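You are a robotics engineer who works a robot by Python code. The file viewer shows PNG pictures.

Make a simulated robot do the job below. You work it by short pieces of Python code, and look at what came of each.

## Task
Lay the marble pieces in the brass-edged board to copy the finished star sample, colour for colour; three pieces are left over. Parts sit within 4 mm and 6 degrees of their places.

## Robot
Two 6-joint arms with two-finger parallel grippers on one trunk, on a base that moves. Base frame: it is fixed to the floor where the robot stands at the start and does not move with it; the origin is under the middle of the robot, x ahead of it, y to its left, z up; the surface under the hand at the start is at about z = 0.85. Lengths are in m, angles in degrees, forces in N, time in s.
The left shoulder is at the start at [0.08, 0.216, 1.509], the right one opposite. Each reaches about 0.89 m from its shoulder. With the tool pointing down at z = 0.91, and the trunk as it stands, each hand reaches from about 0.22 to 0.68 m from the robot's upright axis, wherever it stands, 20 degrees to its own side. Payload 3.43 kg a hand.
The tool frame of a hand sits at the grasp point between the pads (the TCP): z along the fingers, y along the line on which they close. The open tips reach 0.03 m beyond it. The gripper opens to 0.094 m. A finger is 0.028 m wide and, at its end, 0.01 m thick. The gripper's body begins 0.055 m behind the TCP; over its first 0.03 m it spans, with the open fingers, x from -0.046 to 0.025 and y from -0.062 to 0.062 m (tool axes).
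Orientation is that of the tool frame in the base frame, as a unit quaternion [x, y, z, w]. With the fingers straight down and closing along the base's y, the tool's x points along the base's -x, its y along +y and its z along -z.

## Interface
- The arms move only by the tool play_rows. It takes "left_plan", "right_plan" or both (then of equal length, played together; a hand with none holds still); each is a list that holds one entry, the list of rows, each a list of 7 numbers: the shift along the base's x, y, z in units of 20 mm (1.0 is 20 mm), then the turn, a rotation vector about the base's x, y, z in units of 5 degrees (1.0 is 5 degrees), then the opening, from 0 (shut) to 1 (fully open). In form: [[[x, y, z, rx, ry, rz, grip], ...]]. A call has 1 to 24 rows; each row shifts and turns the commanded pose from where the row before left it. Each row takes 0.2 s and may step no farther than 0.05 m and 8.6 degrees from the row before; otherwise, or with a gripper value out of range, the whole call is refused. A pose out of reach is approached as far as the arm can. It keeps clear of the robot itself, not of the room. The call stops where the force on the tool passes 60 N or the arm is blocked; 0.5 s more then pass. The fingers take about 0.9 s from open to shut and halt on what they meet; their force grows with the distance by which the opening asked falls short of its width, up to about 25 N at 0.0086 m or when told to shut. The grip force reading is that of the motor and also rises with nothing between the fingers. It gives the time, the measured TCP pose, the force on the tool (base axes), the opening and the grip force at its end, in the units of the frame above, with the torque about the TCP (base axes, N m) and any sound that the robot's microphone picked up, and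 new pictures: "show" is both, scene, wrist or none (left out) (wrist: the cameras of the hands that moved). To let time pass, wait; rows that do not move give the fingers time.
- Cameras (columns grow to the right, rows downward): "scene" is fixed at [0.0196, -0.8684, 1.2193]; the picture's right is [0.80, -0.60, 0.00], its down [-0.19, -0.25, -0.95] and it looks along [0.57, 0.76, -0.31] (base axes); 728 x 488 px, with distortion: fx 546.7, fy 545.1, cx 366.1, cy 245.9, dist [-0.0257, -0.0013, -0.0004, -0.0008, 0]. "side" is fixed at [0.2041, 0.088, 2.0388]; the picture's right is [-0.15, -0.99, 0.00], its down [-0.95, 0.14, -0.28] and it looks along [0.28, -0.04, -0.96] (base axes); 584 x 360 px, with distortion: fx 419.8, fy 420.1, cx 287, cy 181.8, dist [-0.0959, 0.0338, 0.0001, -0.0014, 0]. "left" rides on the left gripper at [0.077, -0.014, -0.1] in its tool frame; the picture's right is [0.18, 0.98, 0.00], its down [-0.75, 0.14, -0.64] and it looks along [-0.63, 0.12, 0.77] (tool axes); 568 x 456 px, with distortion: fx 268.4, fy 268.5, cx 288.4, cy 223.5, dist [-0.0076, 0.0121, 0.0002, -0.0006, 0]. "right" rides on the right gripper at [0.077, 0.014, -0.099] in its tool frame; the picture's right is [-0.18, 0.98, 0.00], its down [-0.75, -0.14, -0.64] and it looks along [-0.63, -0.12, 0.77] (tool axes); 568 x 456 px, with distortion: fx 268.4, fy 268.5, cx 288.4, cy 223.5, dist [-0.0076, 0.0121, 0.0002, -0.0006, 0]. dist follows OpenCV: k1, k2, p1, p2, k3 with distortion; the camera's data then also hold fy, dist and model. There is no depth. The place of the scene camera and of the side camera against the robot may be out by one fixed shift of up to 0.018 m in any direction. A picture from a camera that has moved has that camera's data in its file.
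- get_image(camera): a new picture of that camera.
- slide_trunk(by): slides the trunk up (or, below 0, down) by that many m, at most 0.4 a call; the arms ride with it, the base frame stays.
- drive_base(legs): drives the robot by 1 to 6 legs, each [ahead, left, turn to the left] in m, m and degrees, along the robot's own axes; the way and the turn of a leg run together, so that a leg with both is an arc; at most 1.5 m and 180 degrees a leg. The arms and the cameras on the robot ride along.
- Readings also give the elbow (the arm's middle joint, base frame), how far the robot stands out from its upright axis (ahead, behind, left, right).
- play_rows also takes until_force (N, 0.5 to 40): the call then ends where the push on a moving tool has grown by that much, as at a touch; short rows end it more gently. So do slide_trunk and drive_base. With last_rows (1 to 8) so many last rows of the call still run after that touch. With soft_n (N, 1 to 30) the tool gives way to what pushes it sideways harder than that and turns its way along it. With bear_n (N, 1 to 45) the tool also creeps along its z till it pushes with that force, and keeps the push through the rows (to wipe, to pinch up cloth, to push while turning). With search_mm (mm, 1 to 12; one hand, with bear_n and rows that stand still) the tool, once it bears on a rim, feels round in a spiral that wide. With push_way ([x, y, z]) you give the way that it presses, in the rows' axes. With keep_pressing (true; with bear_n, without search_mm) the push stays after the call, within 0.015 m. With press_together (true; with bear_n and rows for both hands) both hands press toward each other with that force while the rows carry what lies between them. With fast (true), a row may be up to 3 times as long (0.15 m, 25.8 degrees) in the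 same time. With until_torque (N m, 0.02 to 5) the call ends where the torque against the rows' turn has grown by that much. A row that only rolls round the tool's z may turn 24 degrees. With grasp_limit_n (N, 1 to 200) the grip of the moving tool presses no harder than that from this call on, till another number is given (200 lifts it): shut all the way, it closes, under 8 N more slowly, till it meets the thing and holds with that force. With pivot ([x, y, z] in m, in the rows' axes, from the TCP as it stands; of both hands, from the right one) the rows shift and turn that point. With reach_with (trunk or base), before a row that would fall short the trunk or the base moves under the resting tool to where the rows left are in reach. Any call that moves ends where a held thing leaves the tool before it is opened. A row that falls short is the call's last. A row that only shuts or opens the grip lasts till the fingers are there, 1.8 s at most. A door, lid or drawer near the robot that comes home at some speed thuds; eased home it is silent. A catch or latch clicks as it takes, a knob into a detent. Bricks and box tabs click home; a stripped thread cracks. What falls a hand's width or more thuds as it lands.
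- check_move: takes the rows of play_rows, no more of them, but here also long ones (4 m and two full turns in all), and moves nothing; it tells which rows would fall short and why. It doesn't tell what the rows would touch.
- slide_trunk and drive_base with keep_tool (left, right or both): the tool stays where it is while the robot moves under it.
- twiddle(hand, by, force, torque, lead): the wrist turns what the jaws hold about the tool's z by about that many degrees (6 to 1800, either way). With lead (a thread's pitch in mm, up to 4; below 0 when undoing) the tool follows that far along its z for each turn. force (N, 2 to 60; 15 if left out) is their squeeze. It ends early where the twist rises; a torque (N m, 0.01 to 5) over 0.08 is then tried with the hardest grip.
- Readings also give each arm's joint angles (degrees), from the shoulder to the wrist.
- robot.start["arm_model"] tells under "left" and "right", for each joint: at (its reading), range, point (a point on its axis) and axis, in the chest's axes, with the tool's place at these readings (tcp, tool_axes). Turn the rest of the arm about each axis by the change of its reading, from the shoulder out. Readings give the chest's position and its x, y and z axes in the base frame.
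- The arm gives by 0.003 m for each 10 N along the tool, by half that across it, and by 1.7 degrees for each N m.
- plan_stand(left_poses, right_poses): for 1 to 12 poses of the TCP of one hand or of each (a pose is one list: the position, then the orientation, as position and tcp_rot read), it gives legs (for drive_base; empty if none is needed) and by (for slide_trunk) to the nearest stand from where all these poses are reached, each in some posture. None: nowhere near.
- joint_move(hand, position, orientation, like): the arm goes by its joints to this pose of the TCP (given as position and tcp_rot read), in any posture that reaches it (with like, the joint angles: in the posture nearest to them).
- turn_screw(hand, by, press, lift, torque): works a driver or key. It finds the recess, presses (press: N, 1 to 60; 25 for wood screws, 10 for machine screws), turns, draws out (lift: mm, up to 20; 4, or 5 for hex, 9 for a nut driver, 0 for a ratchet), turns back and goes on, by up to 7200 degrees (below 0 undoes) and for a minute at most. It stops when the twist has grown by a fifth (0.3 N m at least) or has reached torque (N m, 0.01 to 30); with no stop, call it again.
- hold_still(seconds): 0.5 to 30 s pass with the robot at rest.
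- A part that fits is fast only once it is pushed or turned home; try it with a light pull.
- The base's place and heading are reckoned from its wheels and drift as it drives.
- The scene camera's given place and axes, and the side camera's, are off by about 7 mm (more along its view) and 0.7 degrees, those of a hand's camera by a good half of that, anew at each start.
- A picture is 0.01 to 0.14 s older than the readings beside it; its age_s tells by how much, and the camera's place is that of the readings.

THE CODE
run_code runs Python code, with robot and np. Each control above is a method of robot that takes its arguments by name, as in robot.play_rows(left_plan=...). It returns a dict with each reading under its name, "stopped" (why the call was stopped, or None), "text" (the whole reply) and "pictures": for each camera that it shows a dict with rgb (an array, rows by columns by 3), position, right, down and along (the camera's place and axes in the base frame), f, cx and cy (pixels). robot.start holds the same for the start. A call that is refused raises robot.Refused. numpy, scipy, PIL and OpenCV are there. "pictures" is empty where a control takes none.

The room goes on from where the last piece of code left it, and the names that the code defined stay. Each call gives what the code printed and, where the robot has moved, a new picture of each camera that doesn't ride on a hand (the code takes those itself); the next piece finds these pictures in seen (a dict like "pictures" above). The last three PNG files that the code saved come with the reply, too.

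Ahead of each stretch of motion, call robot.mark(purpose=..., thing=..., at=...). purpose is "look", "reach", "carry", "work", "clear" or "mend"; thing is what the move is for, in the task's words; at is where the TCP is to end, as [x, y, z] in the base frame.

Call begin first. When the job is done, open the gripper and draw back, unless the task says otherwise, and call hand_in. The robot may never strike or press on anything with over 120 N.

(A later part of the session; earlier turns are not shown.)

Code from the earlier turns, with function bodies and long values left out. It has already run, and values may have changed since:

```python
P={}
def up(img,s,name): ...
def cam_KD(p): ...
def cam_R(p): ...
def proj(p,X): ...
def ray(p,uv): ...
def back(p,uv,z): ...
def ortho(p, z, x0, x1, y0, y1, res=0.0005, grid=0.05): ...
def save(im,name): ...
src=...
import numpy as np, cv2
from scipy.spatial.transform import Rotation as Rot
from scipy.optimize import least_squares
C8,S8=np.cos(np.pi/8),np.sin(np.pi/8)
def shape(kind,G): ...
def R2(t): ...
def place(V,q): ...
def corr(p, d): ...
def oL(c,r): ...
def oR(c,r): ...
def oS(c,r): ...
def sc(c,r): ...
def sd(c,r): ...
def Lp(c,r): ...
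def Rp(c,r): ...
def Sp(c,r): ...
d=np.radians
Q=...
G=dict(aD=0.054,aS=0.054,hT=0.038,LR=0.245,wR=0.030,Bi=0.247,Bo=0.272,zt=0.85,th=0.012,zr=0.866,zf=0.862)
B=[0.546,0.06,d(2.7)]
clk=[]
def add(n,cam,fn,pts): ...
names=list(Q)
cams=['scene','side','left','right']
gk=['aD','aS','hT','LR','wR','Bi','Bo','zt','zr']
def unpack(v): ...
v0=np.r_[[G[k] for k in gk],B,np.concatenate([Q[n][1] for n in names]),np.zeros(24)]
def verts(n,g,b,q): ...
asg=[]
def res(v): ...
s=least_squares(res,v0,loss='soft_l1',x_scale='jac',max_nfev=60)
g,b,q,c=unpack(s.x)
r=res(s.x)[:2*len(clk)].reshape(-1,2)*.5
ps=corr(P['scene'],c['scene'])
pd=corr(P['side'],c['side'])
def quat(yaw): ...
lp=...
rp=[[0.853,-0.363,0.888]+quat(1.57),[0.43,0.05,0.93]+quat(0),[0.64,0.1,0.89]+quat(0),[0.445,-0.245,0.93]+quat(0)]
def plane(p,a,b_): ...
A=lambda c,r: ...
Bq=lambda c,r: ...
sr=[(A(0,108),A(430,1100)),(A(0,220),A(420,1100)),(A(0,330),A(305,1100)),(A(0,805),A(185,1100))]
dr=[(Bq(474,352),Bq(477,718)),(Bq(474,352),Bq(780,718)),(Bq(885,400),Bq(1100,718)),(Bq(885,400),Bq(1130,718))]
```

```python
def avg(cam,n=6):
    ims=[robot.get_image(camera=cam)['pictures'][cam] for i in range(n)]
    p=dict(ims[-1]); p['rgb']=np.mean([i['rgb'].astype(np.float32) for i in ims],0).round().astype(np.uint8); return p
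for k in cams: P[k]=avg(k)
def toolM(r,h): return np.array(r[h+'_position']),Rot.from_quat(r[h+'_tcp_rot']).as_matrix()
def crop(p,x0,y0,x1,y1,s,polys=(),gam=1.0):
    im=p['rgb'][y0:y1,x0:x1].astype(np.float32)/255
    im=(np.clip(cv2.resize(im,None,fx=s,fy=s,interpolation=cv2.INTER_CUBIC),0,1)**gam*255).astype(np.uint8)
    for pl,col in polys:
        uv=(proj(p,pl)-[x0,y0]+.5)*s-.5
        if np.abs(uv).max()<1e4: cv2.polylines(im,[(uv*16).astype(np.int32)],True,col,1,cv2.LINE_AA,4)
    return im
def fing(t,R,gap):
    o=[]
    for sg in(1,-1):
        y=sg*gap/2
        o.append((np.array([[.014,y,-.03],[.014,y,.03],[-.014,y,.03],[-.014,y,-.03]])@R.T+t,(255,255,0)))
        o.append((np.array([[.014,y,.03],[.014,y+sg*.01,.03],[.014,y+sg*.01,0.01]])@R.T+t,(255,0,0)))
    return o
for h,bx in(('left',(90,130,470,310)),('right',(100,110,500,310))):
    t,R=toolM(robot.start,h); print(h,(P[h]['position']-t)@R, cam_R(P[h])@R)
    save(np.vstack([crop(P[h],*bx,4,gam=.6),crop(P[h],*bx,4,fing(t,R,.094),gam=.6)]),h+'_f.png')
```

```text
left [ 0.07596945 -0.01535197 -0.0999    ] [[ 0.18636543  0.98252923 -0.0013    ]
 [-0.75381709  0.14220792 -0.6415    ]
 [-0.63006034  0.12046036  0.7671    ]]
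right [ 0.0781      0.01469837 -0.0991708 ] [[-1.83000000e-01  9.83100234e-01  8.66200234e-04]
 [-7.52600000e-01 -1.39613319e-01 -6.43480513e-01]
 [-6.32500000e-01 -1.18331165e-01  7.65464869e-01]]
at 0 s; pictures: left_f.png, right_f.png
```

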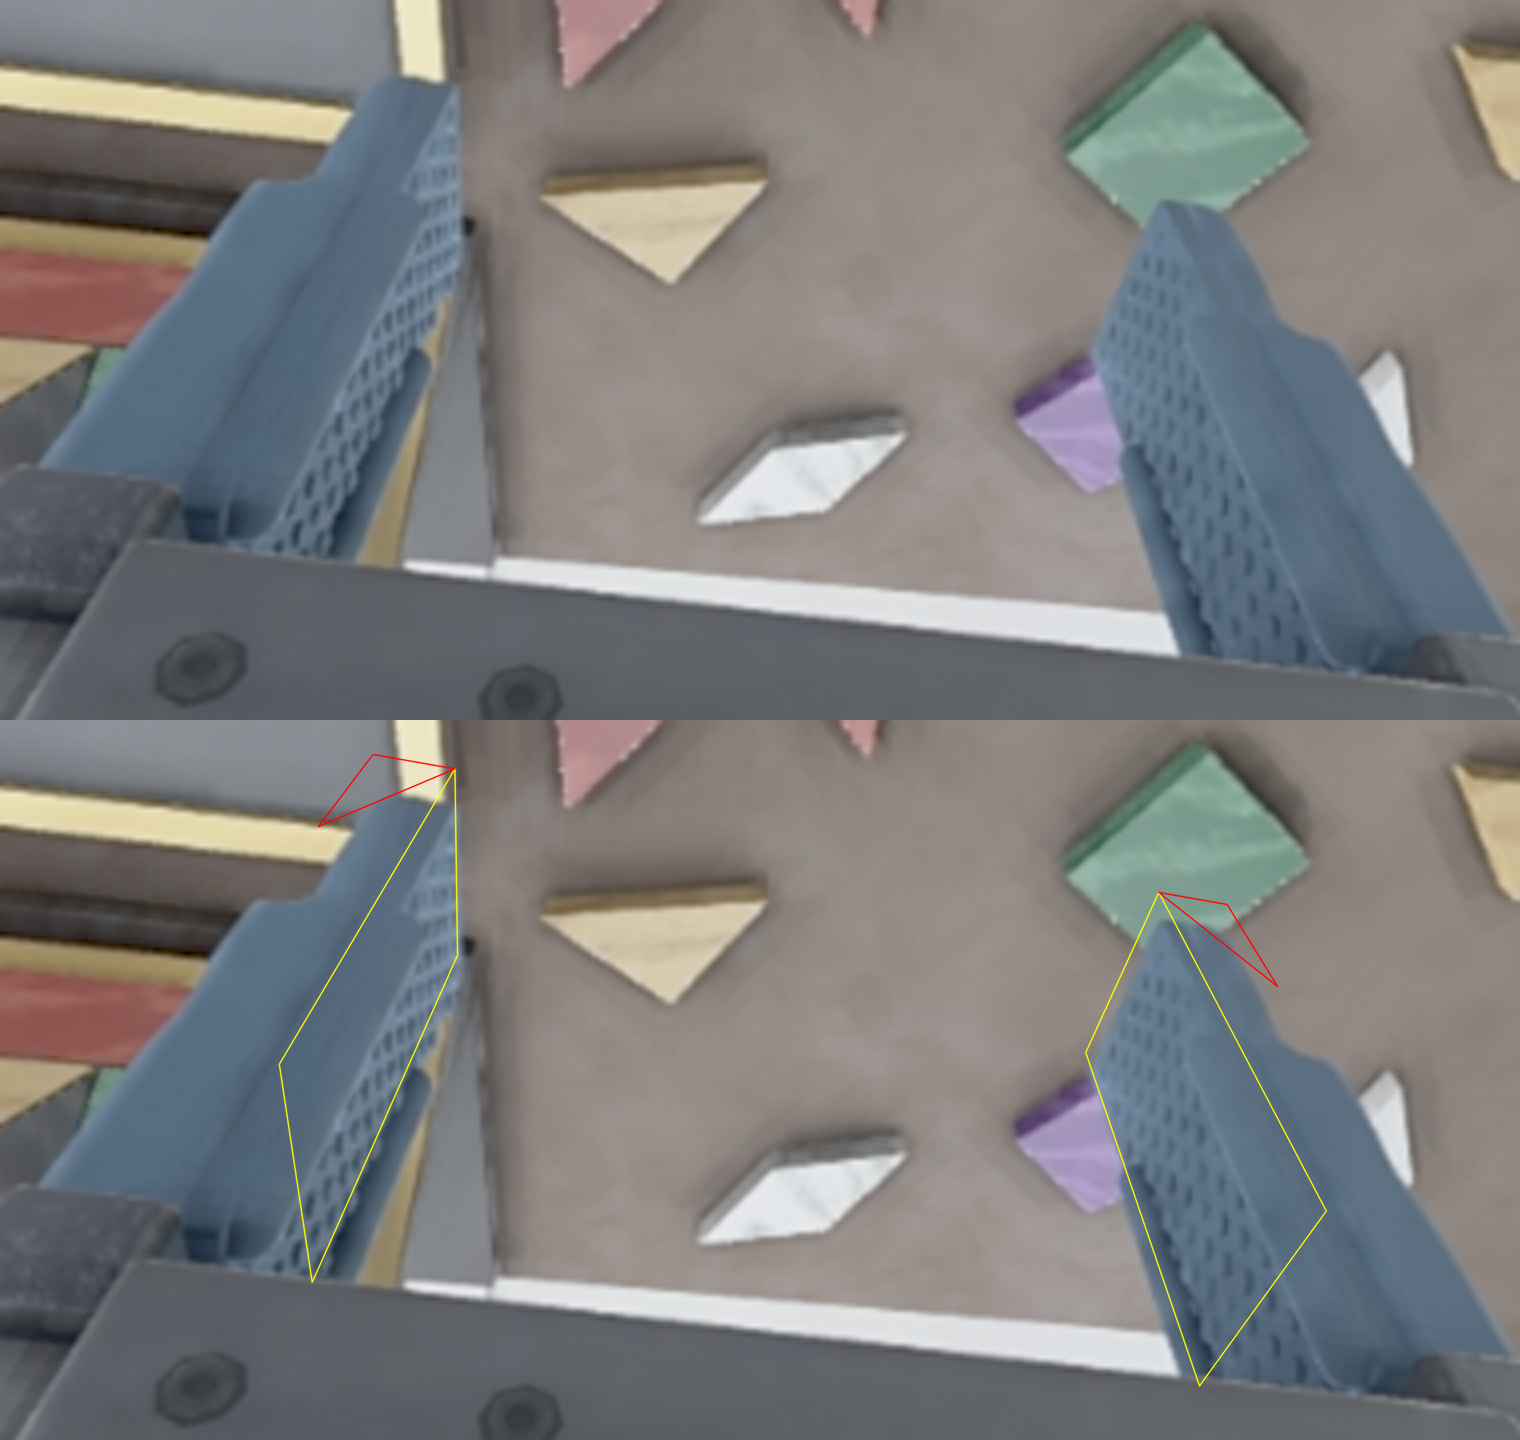

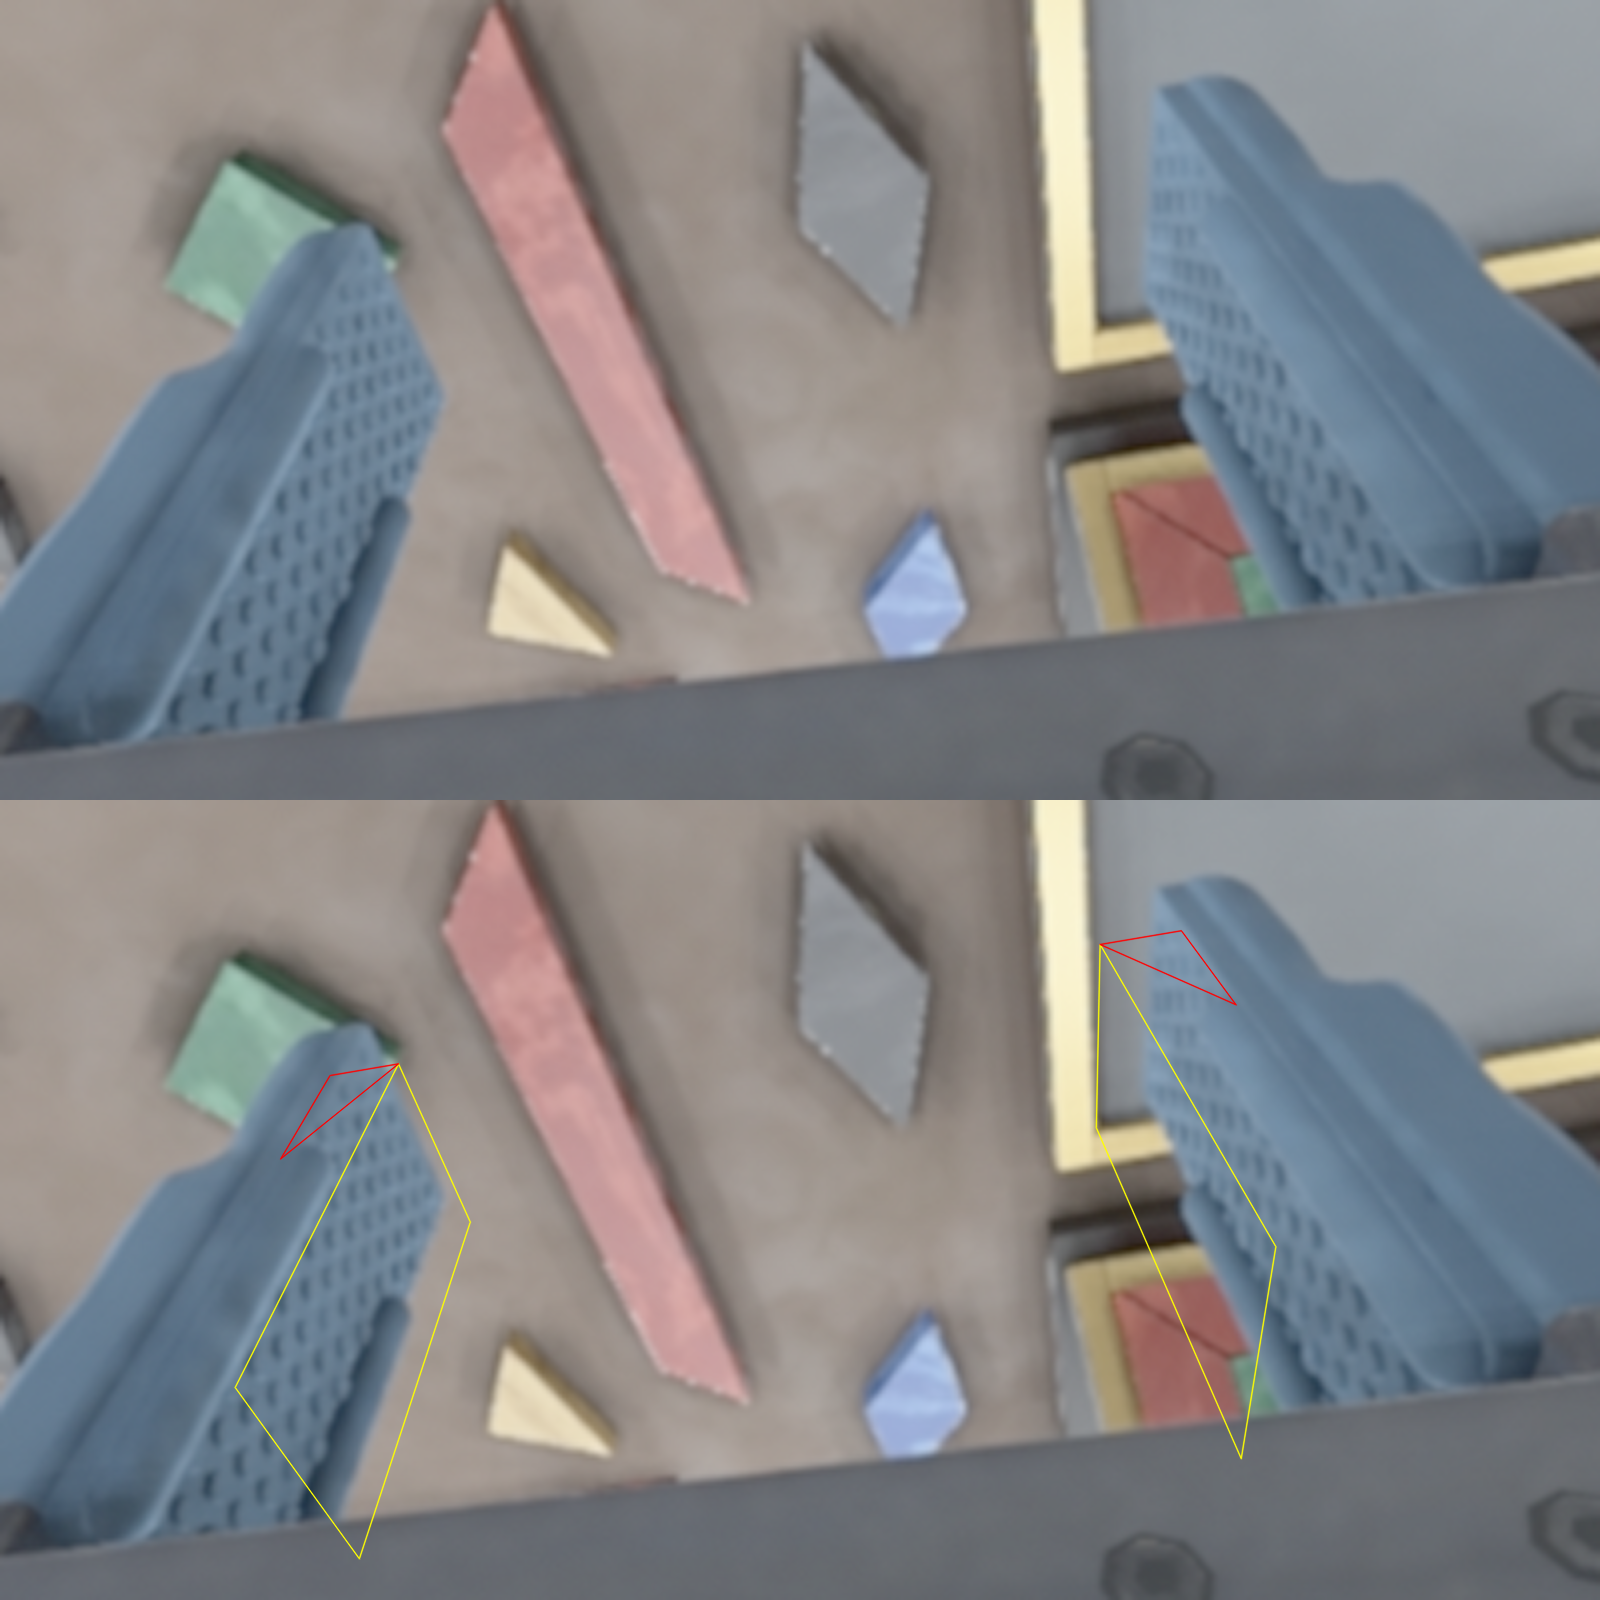

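```python
Q0={n:np.array(q[n]) for n in names}; B0=np.array(b); G0=dict(g); c0={k:np.array(v) for k,v in c.items()}
KIND={n:Q[n][0] for n in names}
def wrap(a,m=360): return (a+m/2)%m-m/2
def slot(kind,phi,Bp,a=0.054,w=0.030):
    F=a*(2+2**.5); ph=np.radians(phi)+Bp[2]
    r={'D':a*C8,'S':(F/2-a/2)*2**.5,'T':F/2-a/2**.5/2,'R':F/2+w/2}[kind]
    th={'D':ph,'S':ph-np.pi/4,'T':ph+np.pi,'R':ph+np.pi}[kind]
    return np.array([Bp[0]+r*np.cos(ph),Bp[1]+r*np.sin(ph),th])
SYM={'D':180,'S':90,'T':360,'R':360}
PHI={'K':[67.5,157.5,247.5,337.5],'W':[22.5,112.5,202.5,292.5],'G':[45,135,225,315],'T':[0,90,180,270],'R':[0,90,180,270]}
for n in names:
    if n[0]=='X': continue
    k=KIND[n]; th=np.degrees(Q0[n][2])
    gr={'D':[wrap(th+22.5,180),wrap(th-22.5,180)],'S':[wrap(th,180),wrap(th+90,180)],'T':[wrap(th+90,180)],'R':[wrap(th+90,180)]}[k]
    print(n,Q0[n][:2].round(3),'psi',np.round(gr),'turn',{ph:round(wrap(np.degrees(slot(k,ph,B0)[2])-th,SYM[k])) for ph in PHI[n[0]]})
def chk(h,poses,off):
    cur=np.array(robot.start[h+'_position']); ps_=0; rows=[]
    for x,y,z,psi in poses:
        t=np.array([x,y,z])-off; rows.append(list((t-cur)/.02)+[0,0,(psi-ps_)/5,1]); cur=t; ps_=psi
    return robot.check_move(**{h+'_plan':[rows]})['text']
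off=np.array([0.19,-0.02,-0.09])
print(chk('left',[(0.7405,0.5435,0.94,0),(0.7405,0.5435,0.887,0),(0.79,0.33,0.94,-25),(0.79,0.33,0.887,-25),(0.54,0.05,0.935,0),(0.46,0.05,0.935,90),(0.54,-0.053,0.935,0),(0.39,0.466,0.94,68),(0.51,0.23,0.94,0)],off))
print(chk('right',[(0.669,-0.489,0.94,0),(0.853,-0.363,0.94,90),(0.853,-0.363,0.887,90),(0.853,-0.363,0.94,90),(0.54,0.05,0.935,0),(0.43,0.05,0.935,-90),(0.53,0.13,0.935,0),(0.445,-0.245,0.94,40)],off))
```

```text
W1 [0.79  0.329] psi [-25. -70.] turn {22.5: 73, 112.5: -17, 202.5: 73, 292.5: -17}
W2 [0.741 0.543] psi [ 34. -11.] turn {22.5: 13, 112.5: -77, 202.5: 13, 292.5: -77}
W3 [0.474 0.399] psi [-77.  58.] turn {22.5: -56, 112.5: 34, 202.5: -56, 292.5: 34}
W4 [ 0.454 -0.445] psi [-62.  73.] turn {22.5: -70, 112.5: 20, 202.5: -70, 292.5: 20}
K1 [ 0.607 -0.133] psi [ 33. -12.] turn {67.5: 60, 157.5: -30, 247.5: 60, 337.5: -30}
K2 [ 0.445 -0.246] psi [82. 37.] turn {67.5: 11, 157.5: -79, 247.5: 11, 337.5: -79}
K3 [ 0.546 -0.449] psi [75. 30.] turn {67.5: 17, 157.5: -73, 247.5: 17, 337.5: -73}
K4 [ 0.669 -0.489] psi [ 25. -20.] turn {67.5: 68, 157.5: -22, 247.5: 68, 337.5: -22}
G1 [0.624 0.422] psi [-31.  59.] turn {45: 33, 135: 33, 225: 33, 315: 33}
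G2 [0.515 0.536] psi [ 17. -73.] turn {45: -14, 135: -14, 225: -14, 315: -14}
G3 [ 0.6   -0.317] psi [ 42. -48.] turn {45: -39, 135: -39, 225: -39, 315: -39}
G4 [ 0.731 -0.397] psi [ 36. -54.] turn {45: -33, 135: -33, 225: -33, 315: -33}
T1 [0.686 0.263] psi [-75.] turn {0: 168, 90: -102, 180: -12, 270: 78}
T2 [0.597 0.53 ] psi [-89.] turn {0: -178, 90: -88, 180: 2, 270: 92}
T3 [0.388 0.466] psi [68.] turn {0: 25, 90: 115, 180: -155, 270: -65}
T4 [ 0.768 -0.292] psi [17.] turn {0: -104, 90: -14, 180: 76, 270: 166}
R1 [0.515 0.23 ] psi [7.] turn {0: 86, 90: 176, 180: -94, 270: -4}
R2 [0.485 0.296] psi [2.] turn {0: -90, 90: 0, 180: 90, 270: -180}
R3 [ 0.656 -0.225] psi [6.] turn {0: -93, 90: -3, 180: 87, 270: 177}
R4 [ 0.853 -0.363] psi [-86.] turn {0: 179, 90: -91, 180: -1, 270: 89}
left hand would fall short: row 8, 9 (row 8: the arm would meet the robot's body; short by 0.212 m and 27.0 degrees; another posture of the arm reaches the last pose; with reach_with the robot looks for a place from which the rows are in reach)
right hand would fall short: row 6, 7, 8 (row 6: the arm would meet the robot's body; short by 0.004 m and 3.0 degrees; another posture of the arm reaches the last pose; with reach_with the robot looks for a place from which the rows are in reach)
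at 0 s; pictures: scene, side
```

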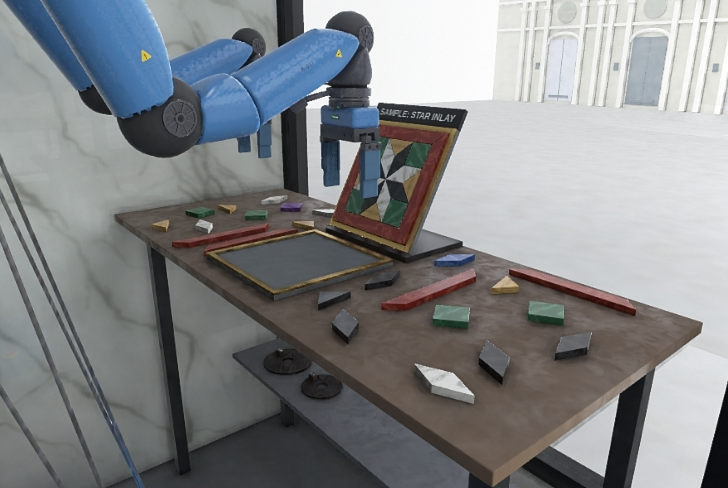

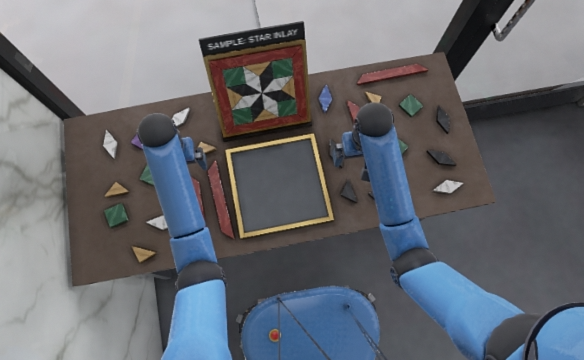

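```python
near={'left':dict(T3=(0.388,0.466,68),R2=(0.485,0.296,2),R1=(0.515,0.23,7),W3=(0.474,0.399,58),Ts=(0.464,0.05,-87),Gsw=(0.469,0.116,3),Rw=(0.532,0.161,3),Re=(0.542,-0.053,3),W2=(0.7405,0.5435,0),W1=(0.79,0.33,-25)),
'right':dict(K2=(0.445,-0.246,37),Rs=(0.43,0.049,-87),Rs2=(0.43,0.049,93),Gse=(0.475,-0.014,3),Tw=(0.533,0.127,3),R4=(0.853,-0.363,-86),T4=(0.768,-0.292,17))}
for s_,lat,dz in((0.19,-0.02,-0.09),(0.17,0,-0.09),(0.15,0,-0.09),(0.15,0,-0.13),(0.13,0,-0.09)):
    off=np.array([s_,lat,dz]); print('---',off)
    for h in near:
        for n,(x,y,psi) in near[h].items():
            t=chk(h,[(x,y,0.94,psi),(x,y,0.887 if n[1].isdigit() else 0.9,psi)],off)
            if 'short' in t: print(h,n,t[:150])
print(t)
```

```text
--- [ 0.19 -0.02 -0.09]
left T3 left hand would fall short: row 1 (row 1: joint 5 at its end (1 is at the shoulder); short by 0.269 m and 44.0 degrees; another posture of the arm rea
left Ts left hand would fall short: row 1 (row 1: joint 5 at its end (1 is at the shoulder); short by 0.236 m and 55.0 degrees; another posture of the arm rea
left Gsw left hand would fall short: row 1 (row 1: joint 5 at its end (1 is at the shoulder); short by 0.213 m and 2.0 degrees; another posture of the arm reac
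right K2 right hand would fall short: row 1 (row 1: joint 5 at its end (1 is at the shoulder); short by 0.249 m and 33.0 degrees; another posture of the arm re
right Rs right hand would fall short: row 1, 2 (row 1: joint 5 at its end (1 is at the shoulder); short by 0.307 m and 74.0 degrees; no clear posture reaches t
right Rs2 right hand would fall short: row 1, 2 (row 1: joint 5 at its end (1 is at the shoulder); short by 0.307 m and 79.0 degrees; no clear posture reaches t
right Gse right hand would fall short: row 1 (row 1: joint 5 at its end (1 is at the shoulder); short by 0.229 m and 3.0 degrees; another posture of the arm rea
--- [ 0.17  0.   -0.09]
right K2 right hand would fall short: row 1 (row 1: joint 5 at its end (1 is at the shoulder); short by 0.238 m and 33.0 degrees; another posture of the arm re
right Rs right hand would fall short: row 1 (row 1: joint 5 at its end (1 is at the shoulder); short by 0.274 m and 71.0 degrees; another posture of the arm re
right Rs2 right hand would fall short: row 1 (row 1: joint 5 at its end (1 is at the shoulder); short by 0.274 m and 76.0 degrees; another posture of the arm re
right R4 right hand would fall short: row 2 (row 2: the arm is stretched; short by 0.039 m and 0.0 degrees; the last pose is in reach with the trunk moved by -
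--- [ 0.15  0.   -0.09]
left W2 left hand would fall short: row 2 (row 2: the arm is stretched; short by 0.008 m and 0.0 degrees; the last pose is in reach with the trunk moved by -0
right K2 right hand would fall short: row 1 (row 1: joint 5 at its end (1 is at the shoulder); short by 0.222 m and 33.0 degrees; another posture of the arm re
right R4 right hand would fall short: row 1, 2 (row 1: the arm is stretched; short by 0.016 m and 5.0 degrees; the last pose is in reach with the trunk moved b
--- [ 0.15  0.   -0.13]
left T3 left hand would fall short: row 1, 2 (row 1: joint 5 at its end (1 is at the shoulder); short by 0.301 m and 54.0 degrees; another posture of the arm 
left R2 left hand would fall short: row 1, 2 (row 1: joint 5 at its end (1 is at the shoulder); short by 0.176 m and 1.0 degrees; another posture of the arm r
left R1 left hand would fall short: row 1, 2 (row 1: joint 5 at its end (1 is at the shoulder); short by 0.156 m and 5.0 degrees; another posture of the arm r
left W3 left hand would fall short: row 1 (row 1: joint 5 at its end (1 is at the shoulder); short by 0.198 m and 42.0 degrees; another posture of the arm rea
left Ts left hand would fall short: row 1 (row 1: joint 5 at its end (1 is at the shoulder); short by 0.276 m and 68.0 degrees; another posture of the arm rea
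left Gsw left hand would fall short: row 1 (row 1: joint 5 at its end (1 is at the shoulder); short by 0.239 m and 2.0 degrees; another posture of the arm reac
left Rw left hand would fall short: row 1 (row 1: joint 5 at its end (1 is at the shoulder); short by 0.159 m and 2.0 degrees; another posture of the arm reac
left Re left hand would fall short: row 1 (row 1: joint 5 at its end (1 is at the shoulder); short by 0.265 m and 2.0 degrees; another posture of the arm reac
right K2 right hand would fall short: row 1, 2 (row 1: joint 5 at its end (1 is at the shoulder); short by 0.23 m and 34.0 degrees; another posture of the arm 
right Rs right hand would fall short: row 1 (row 1: joint 5 at its end (1 is at the shoulder); short by 0.287 m and 79.0 degrees; another posture of the arm re
right Rs2 right hand would fall short: row 1 (row 1: joint 5 at its end (1 is at the shoulder); short by 0.287 m and 84.0 degrees; another posture of the arm re
right Gse right hand would fall short: row 1 (row 1: joint 5 at its end (1 is at the shoulder); short by 0.218 m and 2.0 degrees; another posture of the arm rea
right Tw right hand would fall short: row 1 (row 1: joint 5 at its end (1 is at the shoulder); short by 0.233 m and 2.0 degrees; another posture of the arm rea
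right R4 right hand would fall short: row 2 (row 2: the arm is stretched; short by 0.045 m and 0.0 degrees; the last pose is in reach with the trunk moved by -
--- [ 0.13  0.   -0.09]
left W2 left hand would fall short: row 2 (row 2: the arm is stretched; short by 0.04 m and 0.0 degrees; the last pose is in reach with the trunk moved by -0.
right K2 right hand would fall short: row 1 (row 1: joint 5 at its end (1 is at the shoulder); short by 0.2 m and 32.0 degrees; another posture of the arm reac
right R4 right hand would fall short: row 1, 2 (row 1: the arm is stretched; short by 0.038 m and 12.0 degrees; the last pose is in reach with the trunk moved 
every row is in reach
at 0 s; pictures: scene, side
```

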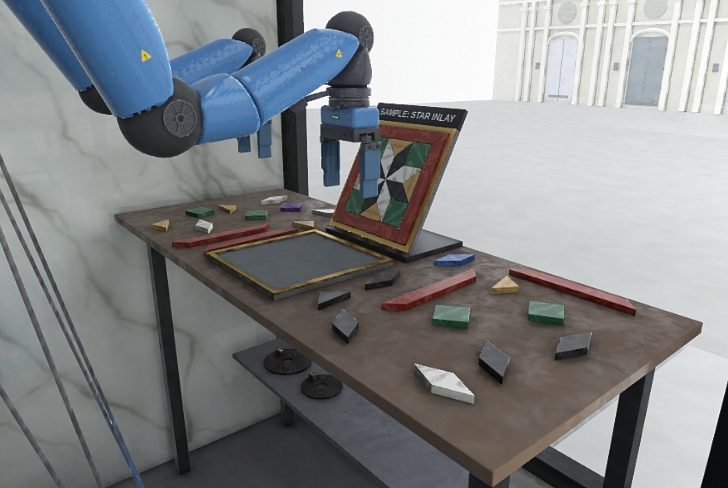

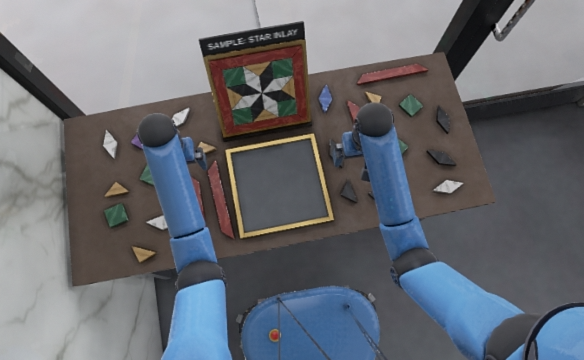

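```python
def chk2(h,poses,off):
    p0=np.array(robot.start[h+'_position'])+off
    return chk(h,[(p0[0],p0[1],0.93,0)]+poses,off)
for s_,lat,dz in((0.19,-0.02,-0.09),(0.18,-0.02,-0.09),(0.17,0,-0.09),(0.17,0,-0.075)):
    off=np.array([s_,lat,dz]); print('---',off)
    for h in near:
        for n,(x,y,psi) in near[h].items():
            t=chk2(h,[(x,y,0.93,psi),(x,y,0.94,psi),(x,y,0.887 if n[1].isdigit() else 0.9,psi)],off)
            if 'short' in t: print(h,n,t[:190])
```

```text
--- [ 0.19 -0.02 -0.09]
right Rs right hand would fall short: row 2, 3, 4 (row 2: the arm would meet the robot's body; short by 0.004 m and 1.0 degrees; no clear posture reaches the last pose from here; it does with the bas
right Rs2 right hand would fall short: row 2, 3, 4 (row 2: the arm would meet the robot's body; short by 0.004 m and 1.0 degrees; no clear posture reaches the last pose from here; it does with the bas
--- [ 0.18 -0.02 -0.09]
right R4 right hand would fall short: row 4 (row 4: the arm is stretched; short by 0.009 m and 0.0 degrees; the last pose is in reach with the trunk moved by -0.15 m; with reach_with the robot looks 
--- [ 0.17  0.   -0.09]
right R4 right hand would fall short: row 4 (row 4: the arm is stretched; short by 0.038 m and 0.0 degrees; the last pose is in reach with the trunk moved by -0.05 m; with reach_with the robot looks 
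--- [ 0.17   0.    -0.075]
right R4 right hand would fall short: row 2, 4 (row 2: the arm is stretched; short by 0.007 m and 2.0 degrees; the last pose is in reach with the trunk moved by -0.1 m; with reach_with the robot look
at 0 s; pictures: scene, side
```

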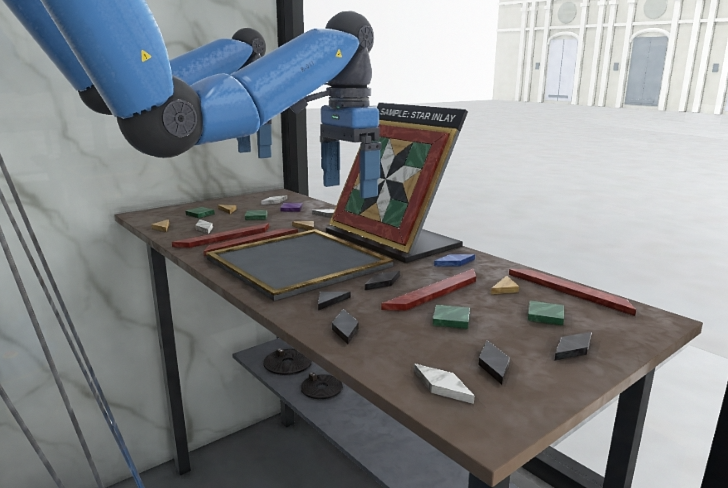

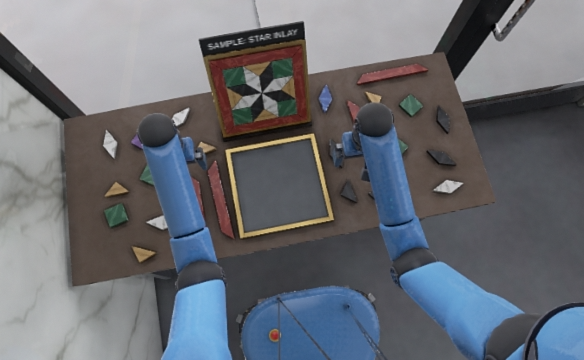

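```python
import pickle
VIEWS=[]; LAST=dict(robot.start); EPOCH=0; LOG=[]
def psi_of(R): return np.degrees(np.arctan2(-R[1,0],-R[0,0]))
def Rtool(psi): return Rot.from_euler('z',psi,degrees=True).as_matrix()@np.diag([-1.,1,-1])
INST={n:dict(kind=KIND[n],where='table',q=Q0[n].copy(),name=n) for n in names}
CUR={n:n for n in names}; HELD={'left':None,'right':None}
def snap(h,n=3,tag=''):
    p=avg(h,n); t,R=toolM(LAST,h)
    v=dict(cam=h,p=p,epoch=EPOCH,t=t,R=R,gap=LAST[h+'_finger_gap'],tag=tag,vis=[i for i in CUR.values() if INST[i]['where']!='hand'],held=HELD[h],d=np.zeros(6))
    VIEWS.append(v); return v
snap('left',tag='start'); snap('right',tag='start')
CMD={'left':[np.array([0.569,0.289,1.0675]),0.,1.],'right':[np.array([0.526,-0.1495,1.0675]),0.,1.]}
def path(start,pts,vmax=0.04,wmax=7.5,n=None,rad=0.02):
    # rounded polyline through pts (x,y,z,psi), eased in time
    W=np.array([start]+list(pts),float); S=np.array([1,1,1,vmax/wmax])
    seg=np.linalg.norm(np.diff(W*S,axis=0),axis=1); 
    D=[W[0]]
    for i in range(1,len(W)-1):
        r=min(rad,seg[i-1]*.5,seg[i]*.5); a=W[i]+(W[i-1]-W[i])*r/max(seg[i-1],1e-9); b_=W[i]+(W[i+1]-W[i])*r/max(seg[i],1e-9)
        for u in np.linspace(0,1,12): D.append((1-u)**2*a+2*u*(1-u)*W[i]+u*u*b_)
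    D.append(W[-1]); D=np.array(D); dd=np.diff(D*S,axis=0)
    L=np.r_[0,np.cumsum(np.maximum(np.linalg.norm(dd[:,:3],axis=1),np.abs(dd[:,3]))+1e-9)]
    def prof(n):
        u=(np.arange(n)+.5)/n; w=np.minimum(1,np.minimum(u,1-u)*n/2.5); return np.r_[0,np.cumsum(w)]/w.sum()
    if n is None:
        n=2
        while np.diff(prof(n)).max()*L[-1]>vmax and n<24: n+=1
    s_=prof(n)*L[-1]
    return np.stack([np.interp(s_,L,D[:,k]) for k in range(4)],1)
def rows_of(T,g0,g1,tilt=(0,0),gfrom=0):
    dT=np.diff(T,axis=0); n=len(dT)
    return [[*(dT[i,:3]/.02),tilt[0]/5/n,tilt[1]/5/n,dT[i,3]/5,float(g1 if i>=gfrom else g0)] for i in range(n)]
def play(**kw):
    global LAST
    r=robot.play_rows(**kw); LAST=r; LOG.append((kw,{k:v for k,v in r.items() if k!='pictures'}))
    if r['stopped']: print('STOPPED',r['stopped'])
    return r
def rep(h):
    t,R=toolM(LAST,h); print(h,t,'psi %.2f'%psi_of(R),'tilt',np.degrees(R[:2,2]).round(2),'gap',LAST[h+'_finger_gap'],'gf',LAST[h+'_gripper_force'],'F',LAST[h+'_force'],'cmd',CMD[h][0].round(4),round(CMD[h][1],2))
TL=path([*CMD['left'][0],0],[[0.5705,0.5535,1.025,-11]],n=13); TR=path([*CMD['right'][0],0],[[0.284,-0.435,1.025,-62]],n=13)
rl,rr=rows_of(TL,1,.62),rows_of(TR,1,.62)
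print(robot.check_move(left_plan=[rl],right_plan=[rr])['text'])
robot.mark(purpose='reach',thing='white marble diamond',at=[0.7405,0.5435,0.94])
r=play(left_plan=[rl],right_plan=[rr])
CMD['left']=[TL[-1,:3],TL[-1,3],.62]; CMD['right']=[TR[-1,:3],TR[-1,3],.62]
print(r['text'])
for h in('left','right'):
    rep(h); v=snap(h,tag='predrive'); print((v['p']['position']-v['t'])@v['R'], (v['p']['position']-CMD[h][0])@Rtool(CMD[h][1]),cam_R(v['p'])@Rtool(CMD[h][1])); up(v['p']['rgb'],2,h+'.png')
```

```text
right hand would fall short: row 3 (row 3: joint 5 at its end (1 is at the shoulder); short by 0.012 m and 2.0 degrees; another posture of the arm reaches the last pose; with reach_with the robot looks for a place from which the rows are in reach)
t: 1.9
left_position: [0.5698, 0.3336, 1.0607]
left_tcp_rot: [0.016, 1.0, -0.001, -0.001]
left_force: [-0.6, -0.2, 0.2]
left_ft_torque: [-0.01, 0.01, 0.01]
left_finger_gap: 0.0578
left_gripper_force: 0.0
left_joint angles: [13.5, 25.7, 0.0, 83.2, 0.1, -109.0, -15.4]
left_elbow: [0.2645, 0.2567, 1.1982]
right_position: [0.4997, -0.1819, 1.0616]
right_tcp_rot: [0.056, 0.998, 0.001, 0.0]
right_force: [0.4, -0.1, -0.4]
right_ft_torque: [-0.02, -0.02, 0.01]
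right_finger_gap: 0.058
right_gripper_force: 0.1
right_joint angles: [-4.7, 13.1, 0.0, 102.4, 0.0, -115.5, 11.1]
right_elbow: [0.198, -0.2095, 1.1637]
right hand out of reach, approached as far as the arm can: row 3 (row 3: joint 5 at its end (1 is at the shoulder); short by 0.025 m and 4.0 degrees)
left joints allow a turn about the tool's z of: [150.0, -180.0]
right joints allow a turn about the tool's z of: [160.0, -180.0]
trunk travel left (down, up): [-0.84, 0.0]
robot x, y, heading: [0.0004, -0.001, 0.1]
stands out: [0.616, 0.332, 0.382, 0.304]
chest position: [-0.0009, 0.0009, 1.5093]
chest axes: [[1.0, 0.0, -0.0004], [0.0, 1.0, -0.0002], [0.0004, 0.0002, 1.0]]
left [0.5698 0.3336 1.0607] psi -1.83 tilt [-0.12 -0.11] gap 0.0578 gf 0.0 F [-0.6, -0.2, 0.2] cmd [0.5705 0.5535 1.025 ] -11.0
[ 0.07797289 -0.01459558 -0.09831733] [ 0.03322086 -0.24259601 -0.1342    ] [[ 0.33741029  0.94131366  0.0019    ]
 [-0.72279314  0.26039971 -0.6401    ]
 [-0.60310959  0.21472382  0.7682    ]]
right [ 0.4997 -0.1819  1.0616] psi -6.42 tilt [0.01 0.11] gap 0.058 gf 0.1 F [0.4, -0.1, -0.4] cmd [ 0.284 -0.435  1.025] -62.0
[ 0.07762278  0.01561311 -0.09956031] [ 0.17879792  0.25396812 -0.1362    ] [[ 0.70731843  0.70691159  0.0011    ]
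 [-0.54193091  0.54315664 -0.6414    ]
 [-0.45391546  0.45302757  0.7672    ]]
at 2 s; pictures: scene, side, left.png, right.png
```

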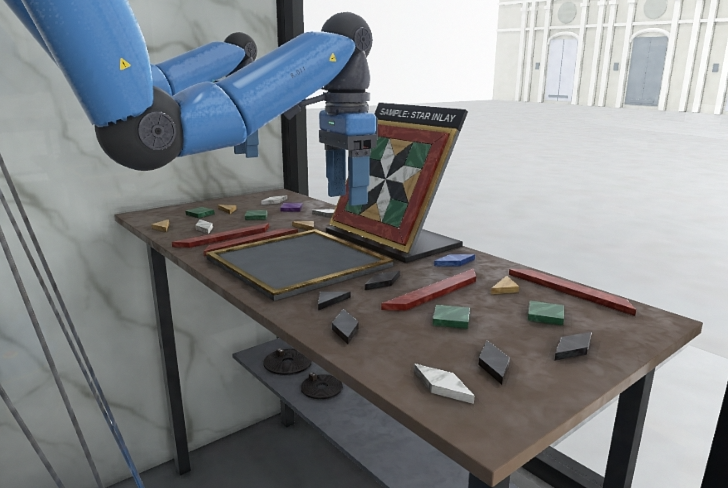

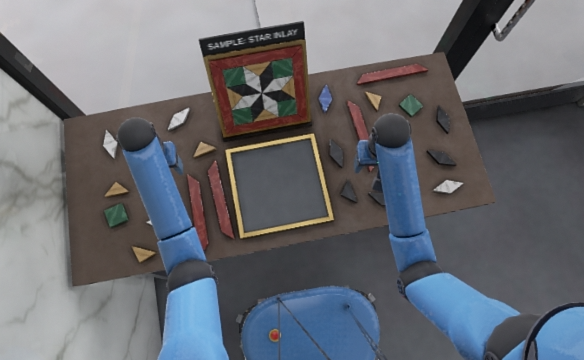

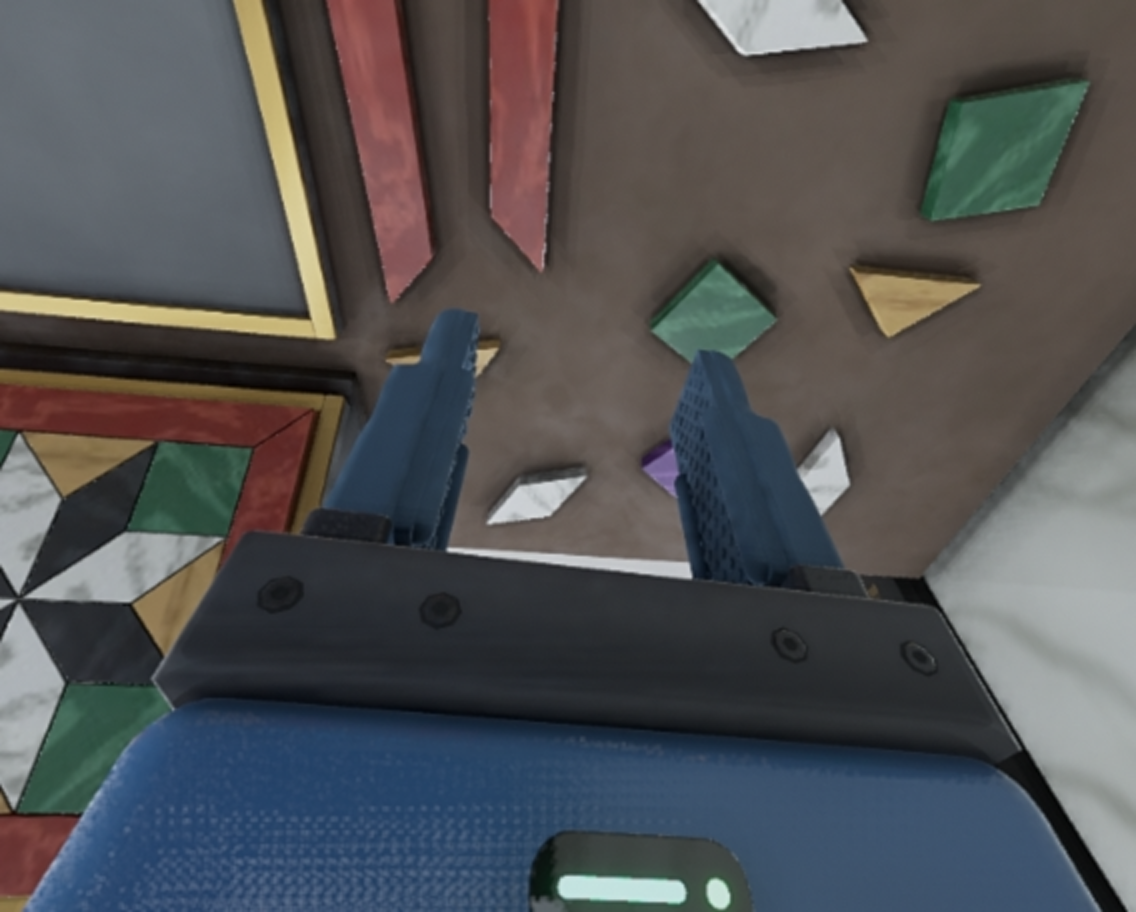

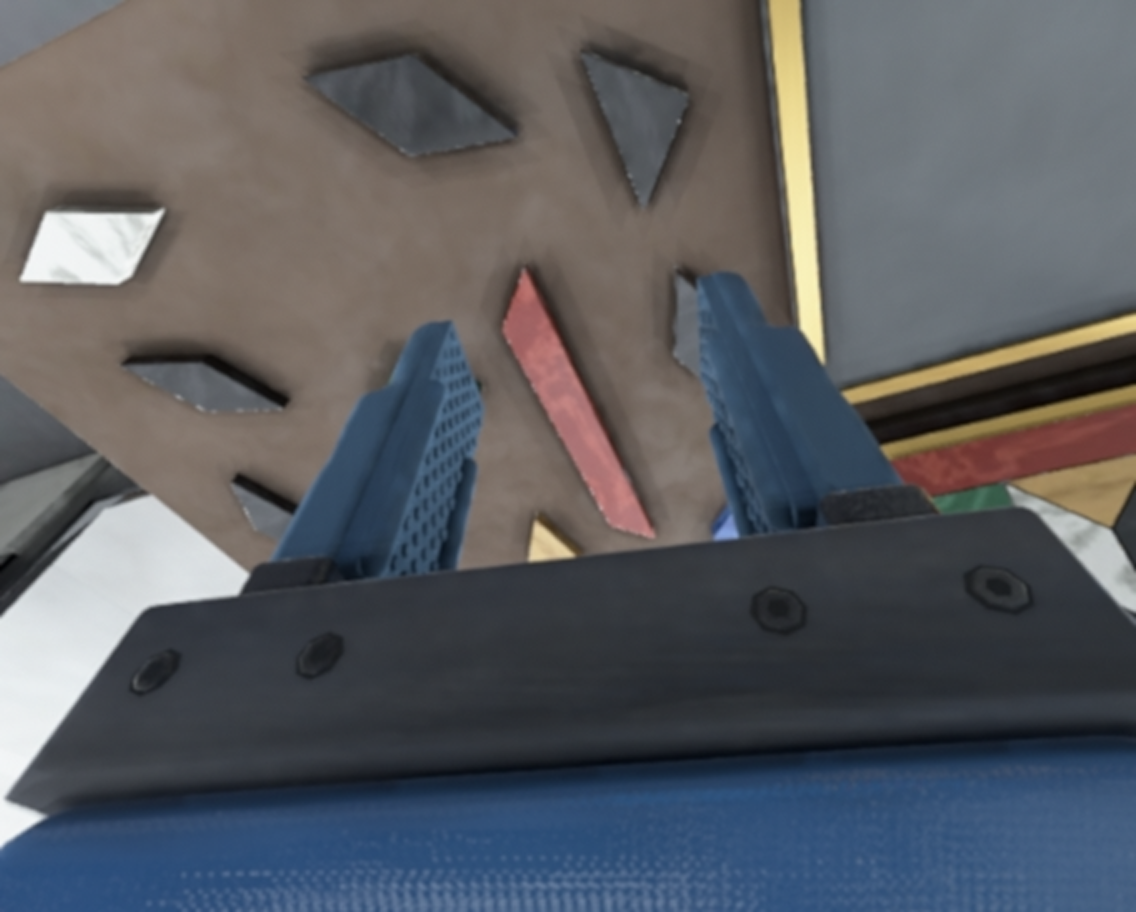

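```python
def okplay(**kw):
    t=robot.check_move(**{k:v for k,v in kw.items() if k.endswith('_plan')})['text']
    if 'short' in t: raise RuntimeError(t)
    return play(**kw)
def here(h):
    t,R=toolM(LAST,h); return np.r_[t,psi_of(R)]
TL=path(here('left'),[[0.5705,0.5535,1.025,-11]],n=13); TR=path(here('right'),[[0.48,-0.22,1.03,-14],[0.284,-0.435,1.022,-62]],n=13)
r=okplay(left_plan=[rows_of(TL,.62,.62)],right_plan=[rows_of(TR,.62,.62)])
CMD['left']=[TL[-1,:3],TL[-1,3],.62]; CMD['right']=[TR[-1,:3],TR[-1,3],.62]
for h in('left','right'):
    rep(h); v=snap(h,tag='predrive'); print((v['p']['position']-v['t'])@v['R'], (v['p']['position']-CMD[h][0])@Rtool(CMD[h][1])); up(v['p']['rgb'],2,h+'.png')
```

```text
left [0.5704 0.5531 1.0225] psi -10.67 tilt [ 0.09 -0.24] gap 0.0578 gf 0.0 F [0.6, 0.4, -0.4] cmd [0.5705 0.5535 1.025 ] -11.0
[ 0.07793277 -0.01541004 -0.09982662] [ 0.07810212 -0.01589462 -0.0972    ]
right [ 0.2859 -0.4339  1.0223] psi -62.26 tilt [ 0.45 -0.14] gap 0.058 gf 0.0 F [-0.6, 0.3, 0.0] cmd [ 0.284 -0.435  1.022] -62.0
[ 0.08037991  0.01378291 -0.10009011] [ 0.08097883  0.01576227 -0.1       ]
at 6 s; pictures: scene, side, left.png, right.png
```

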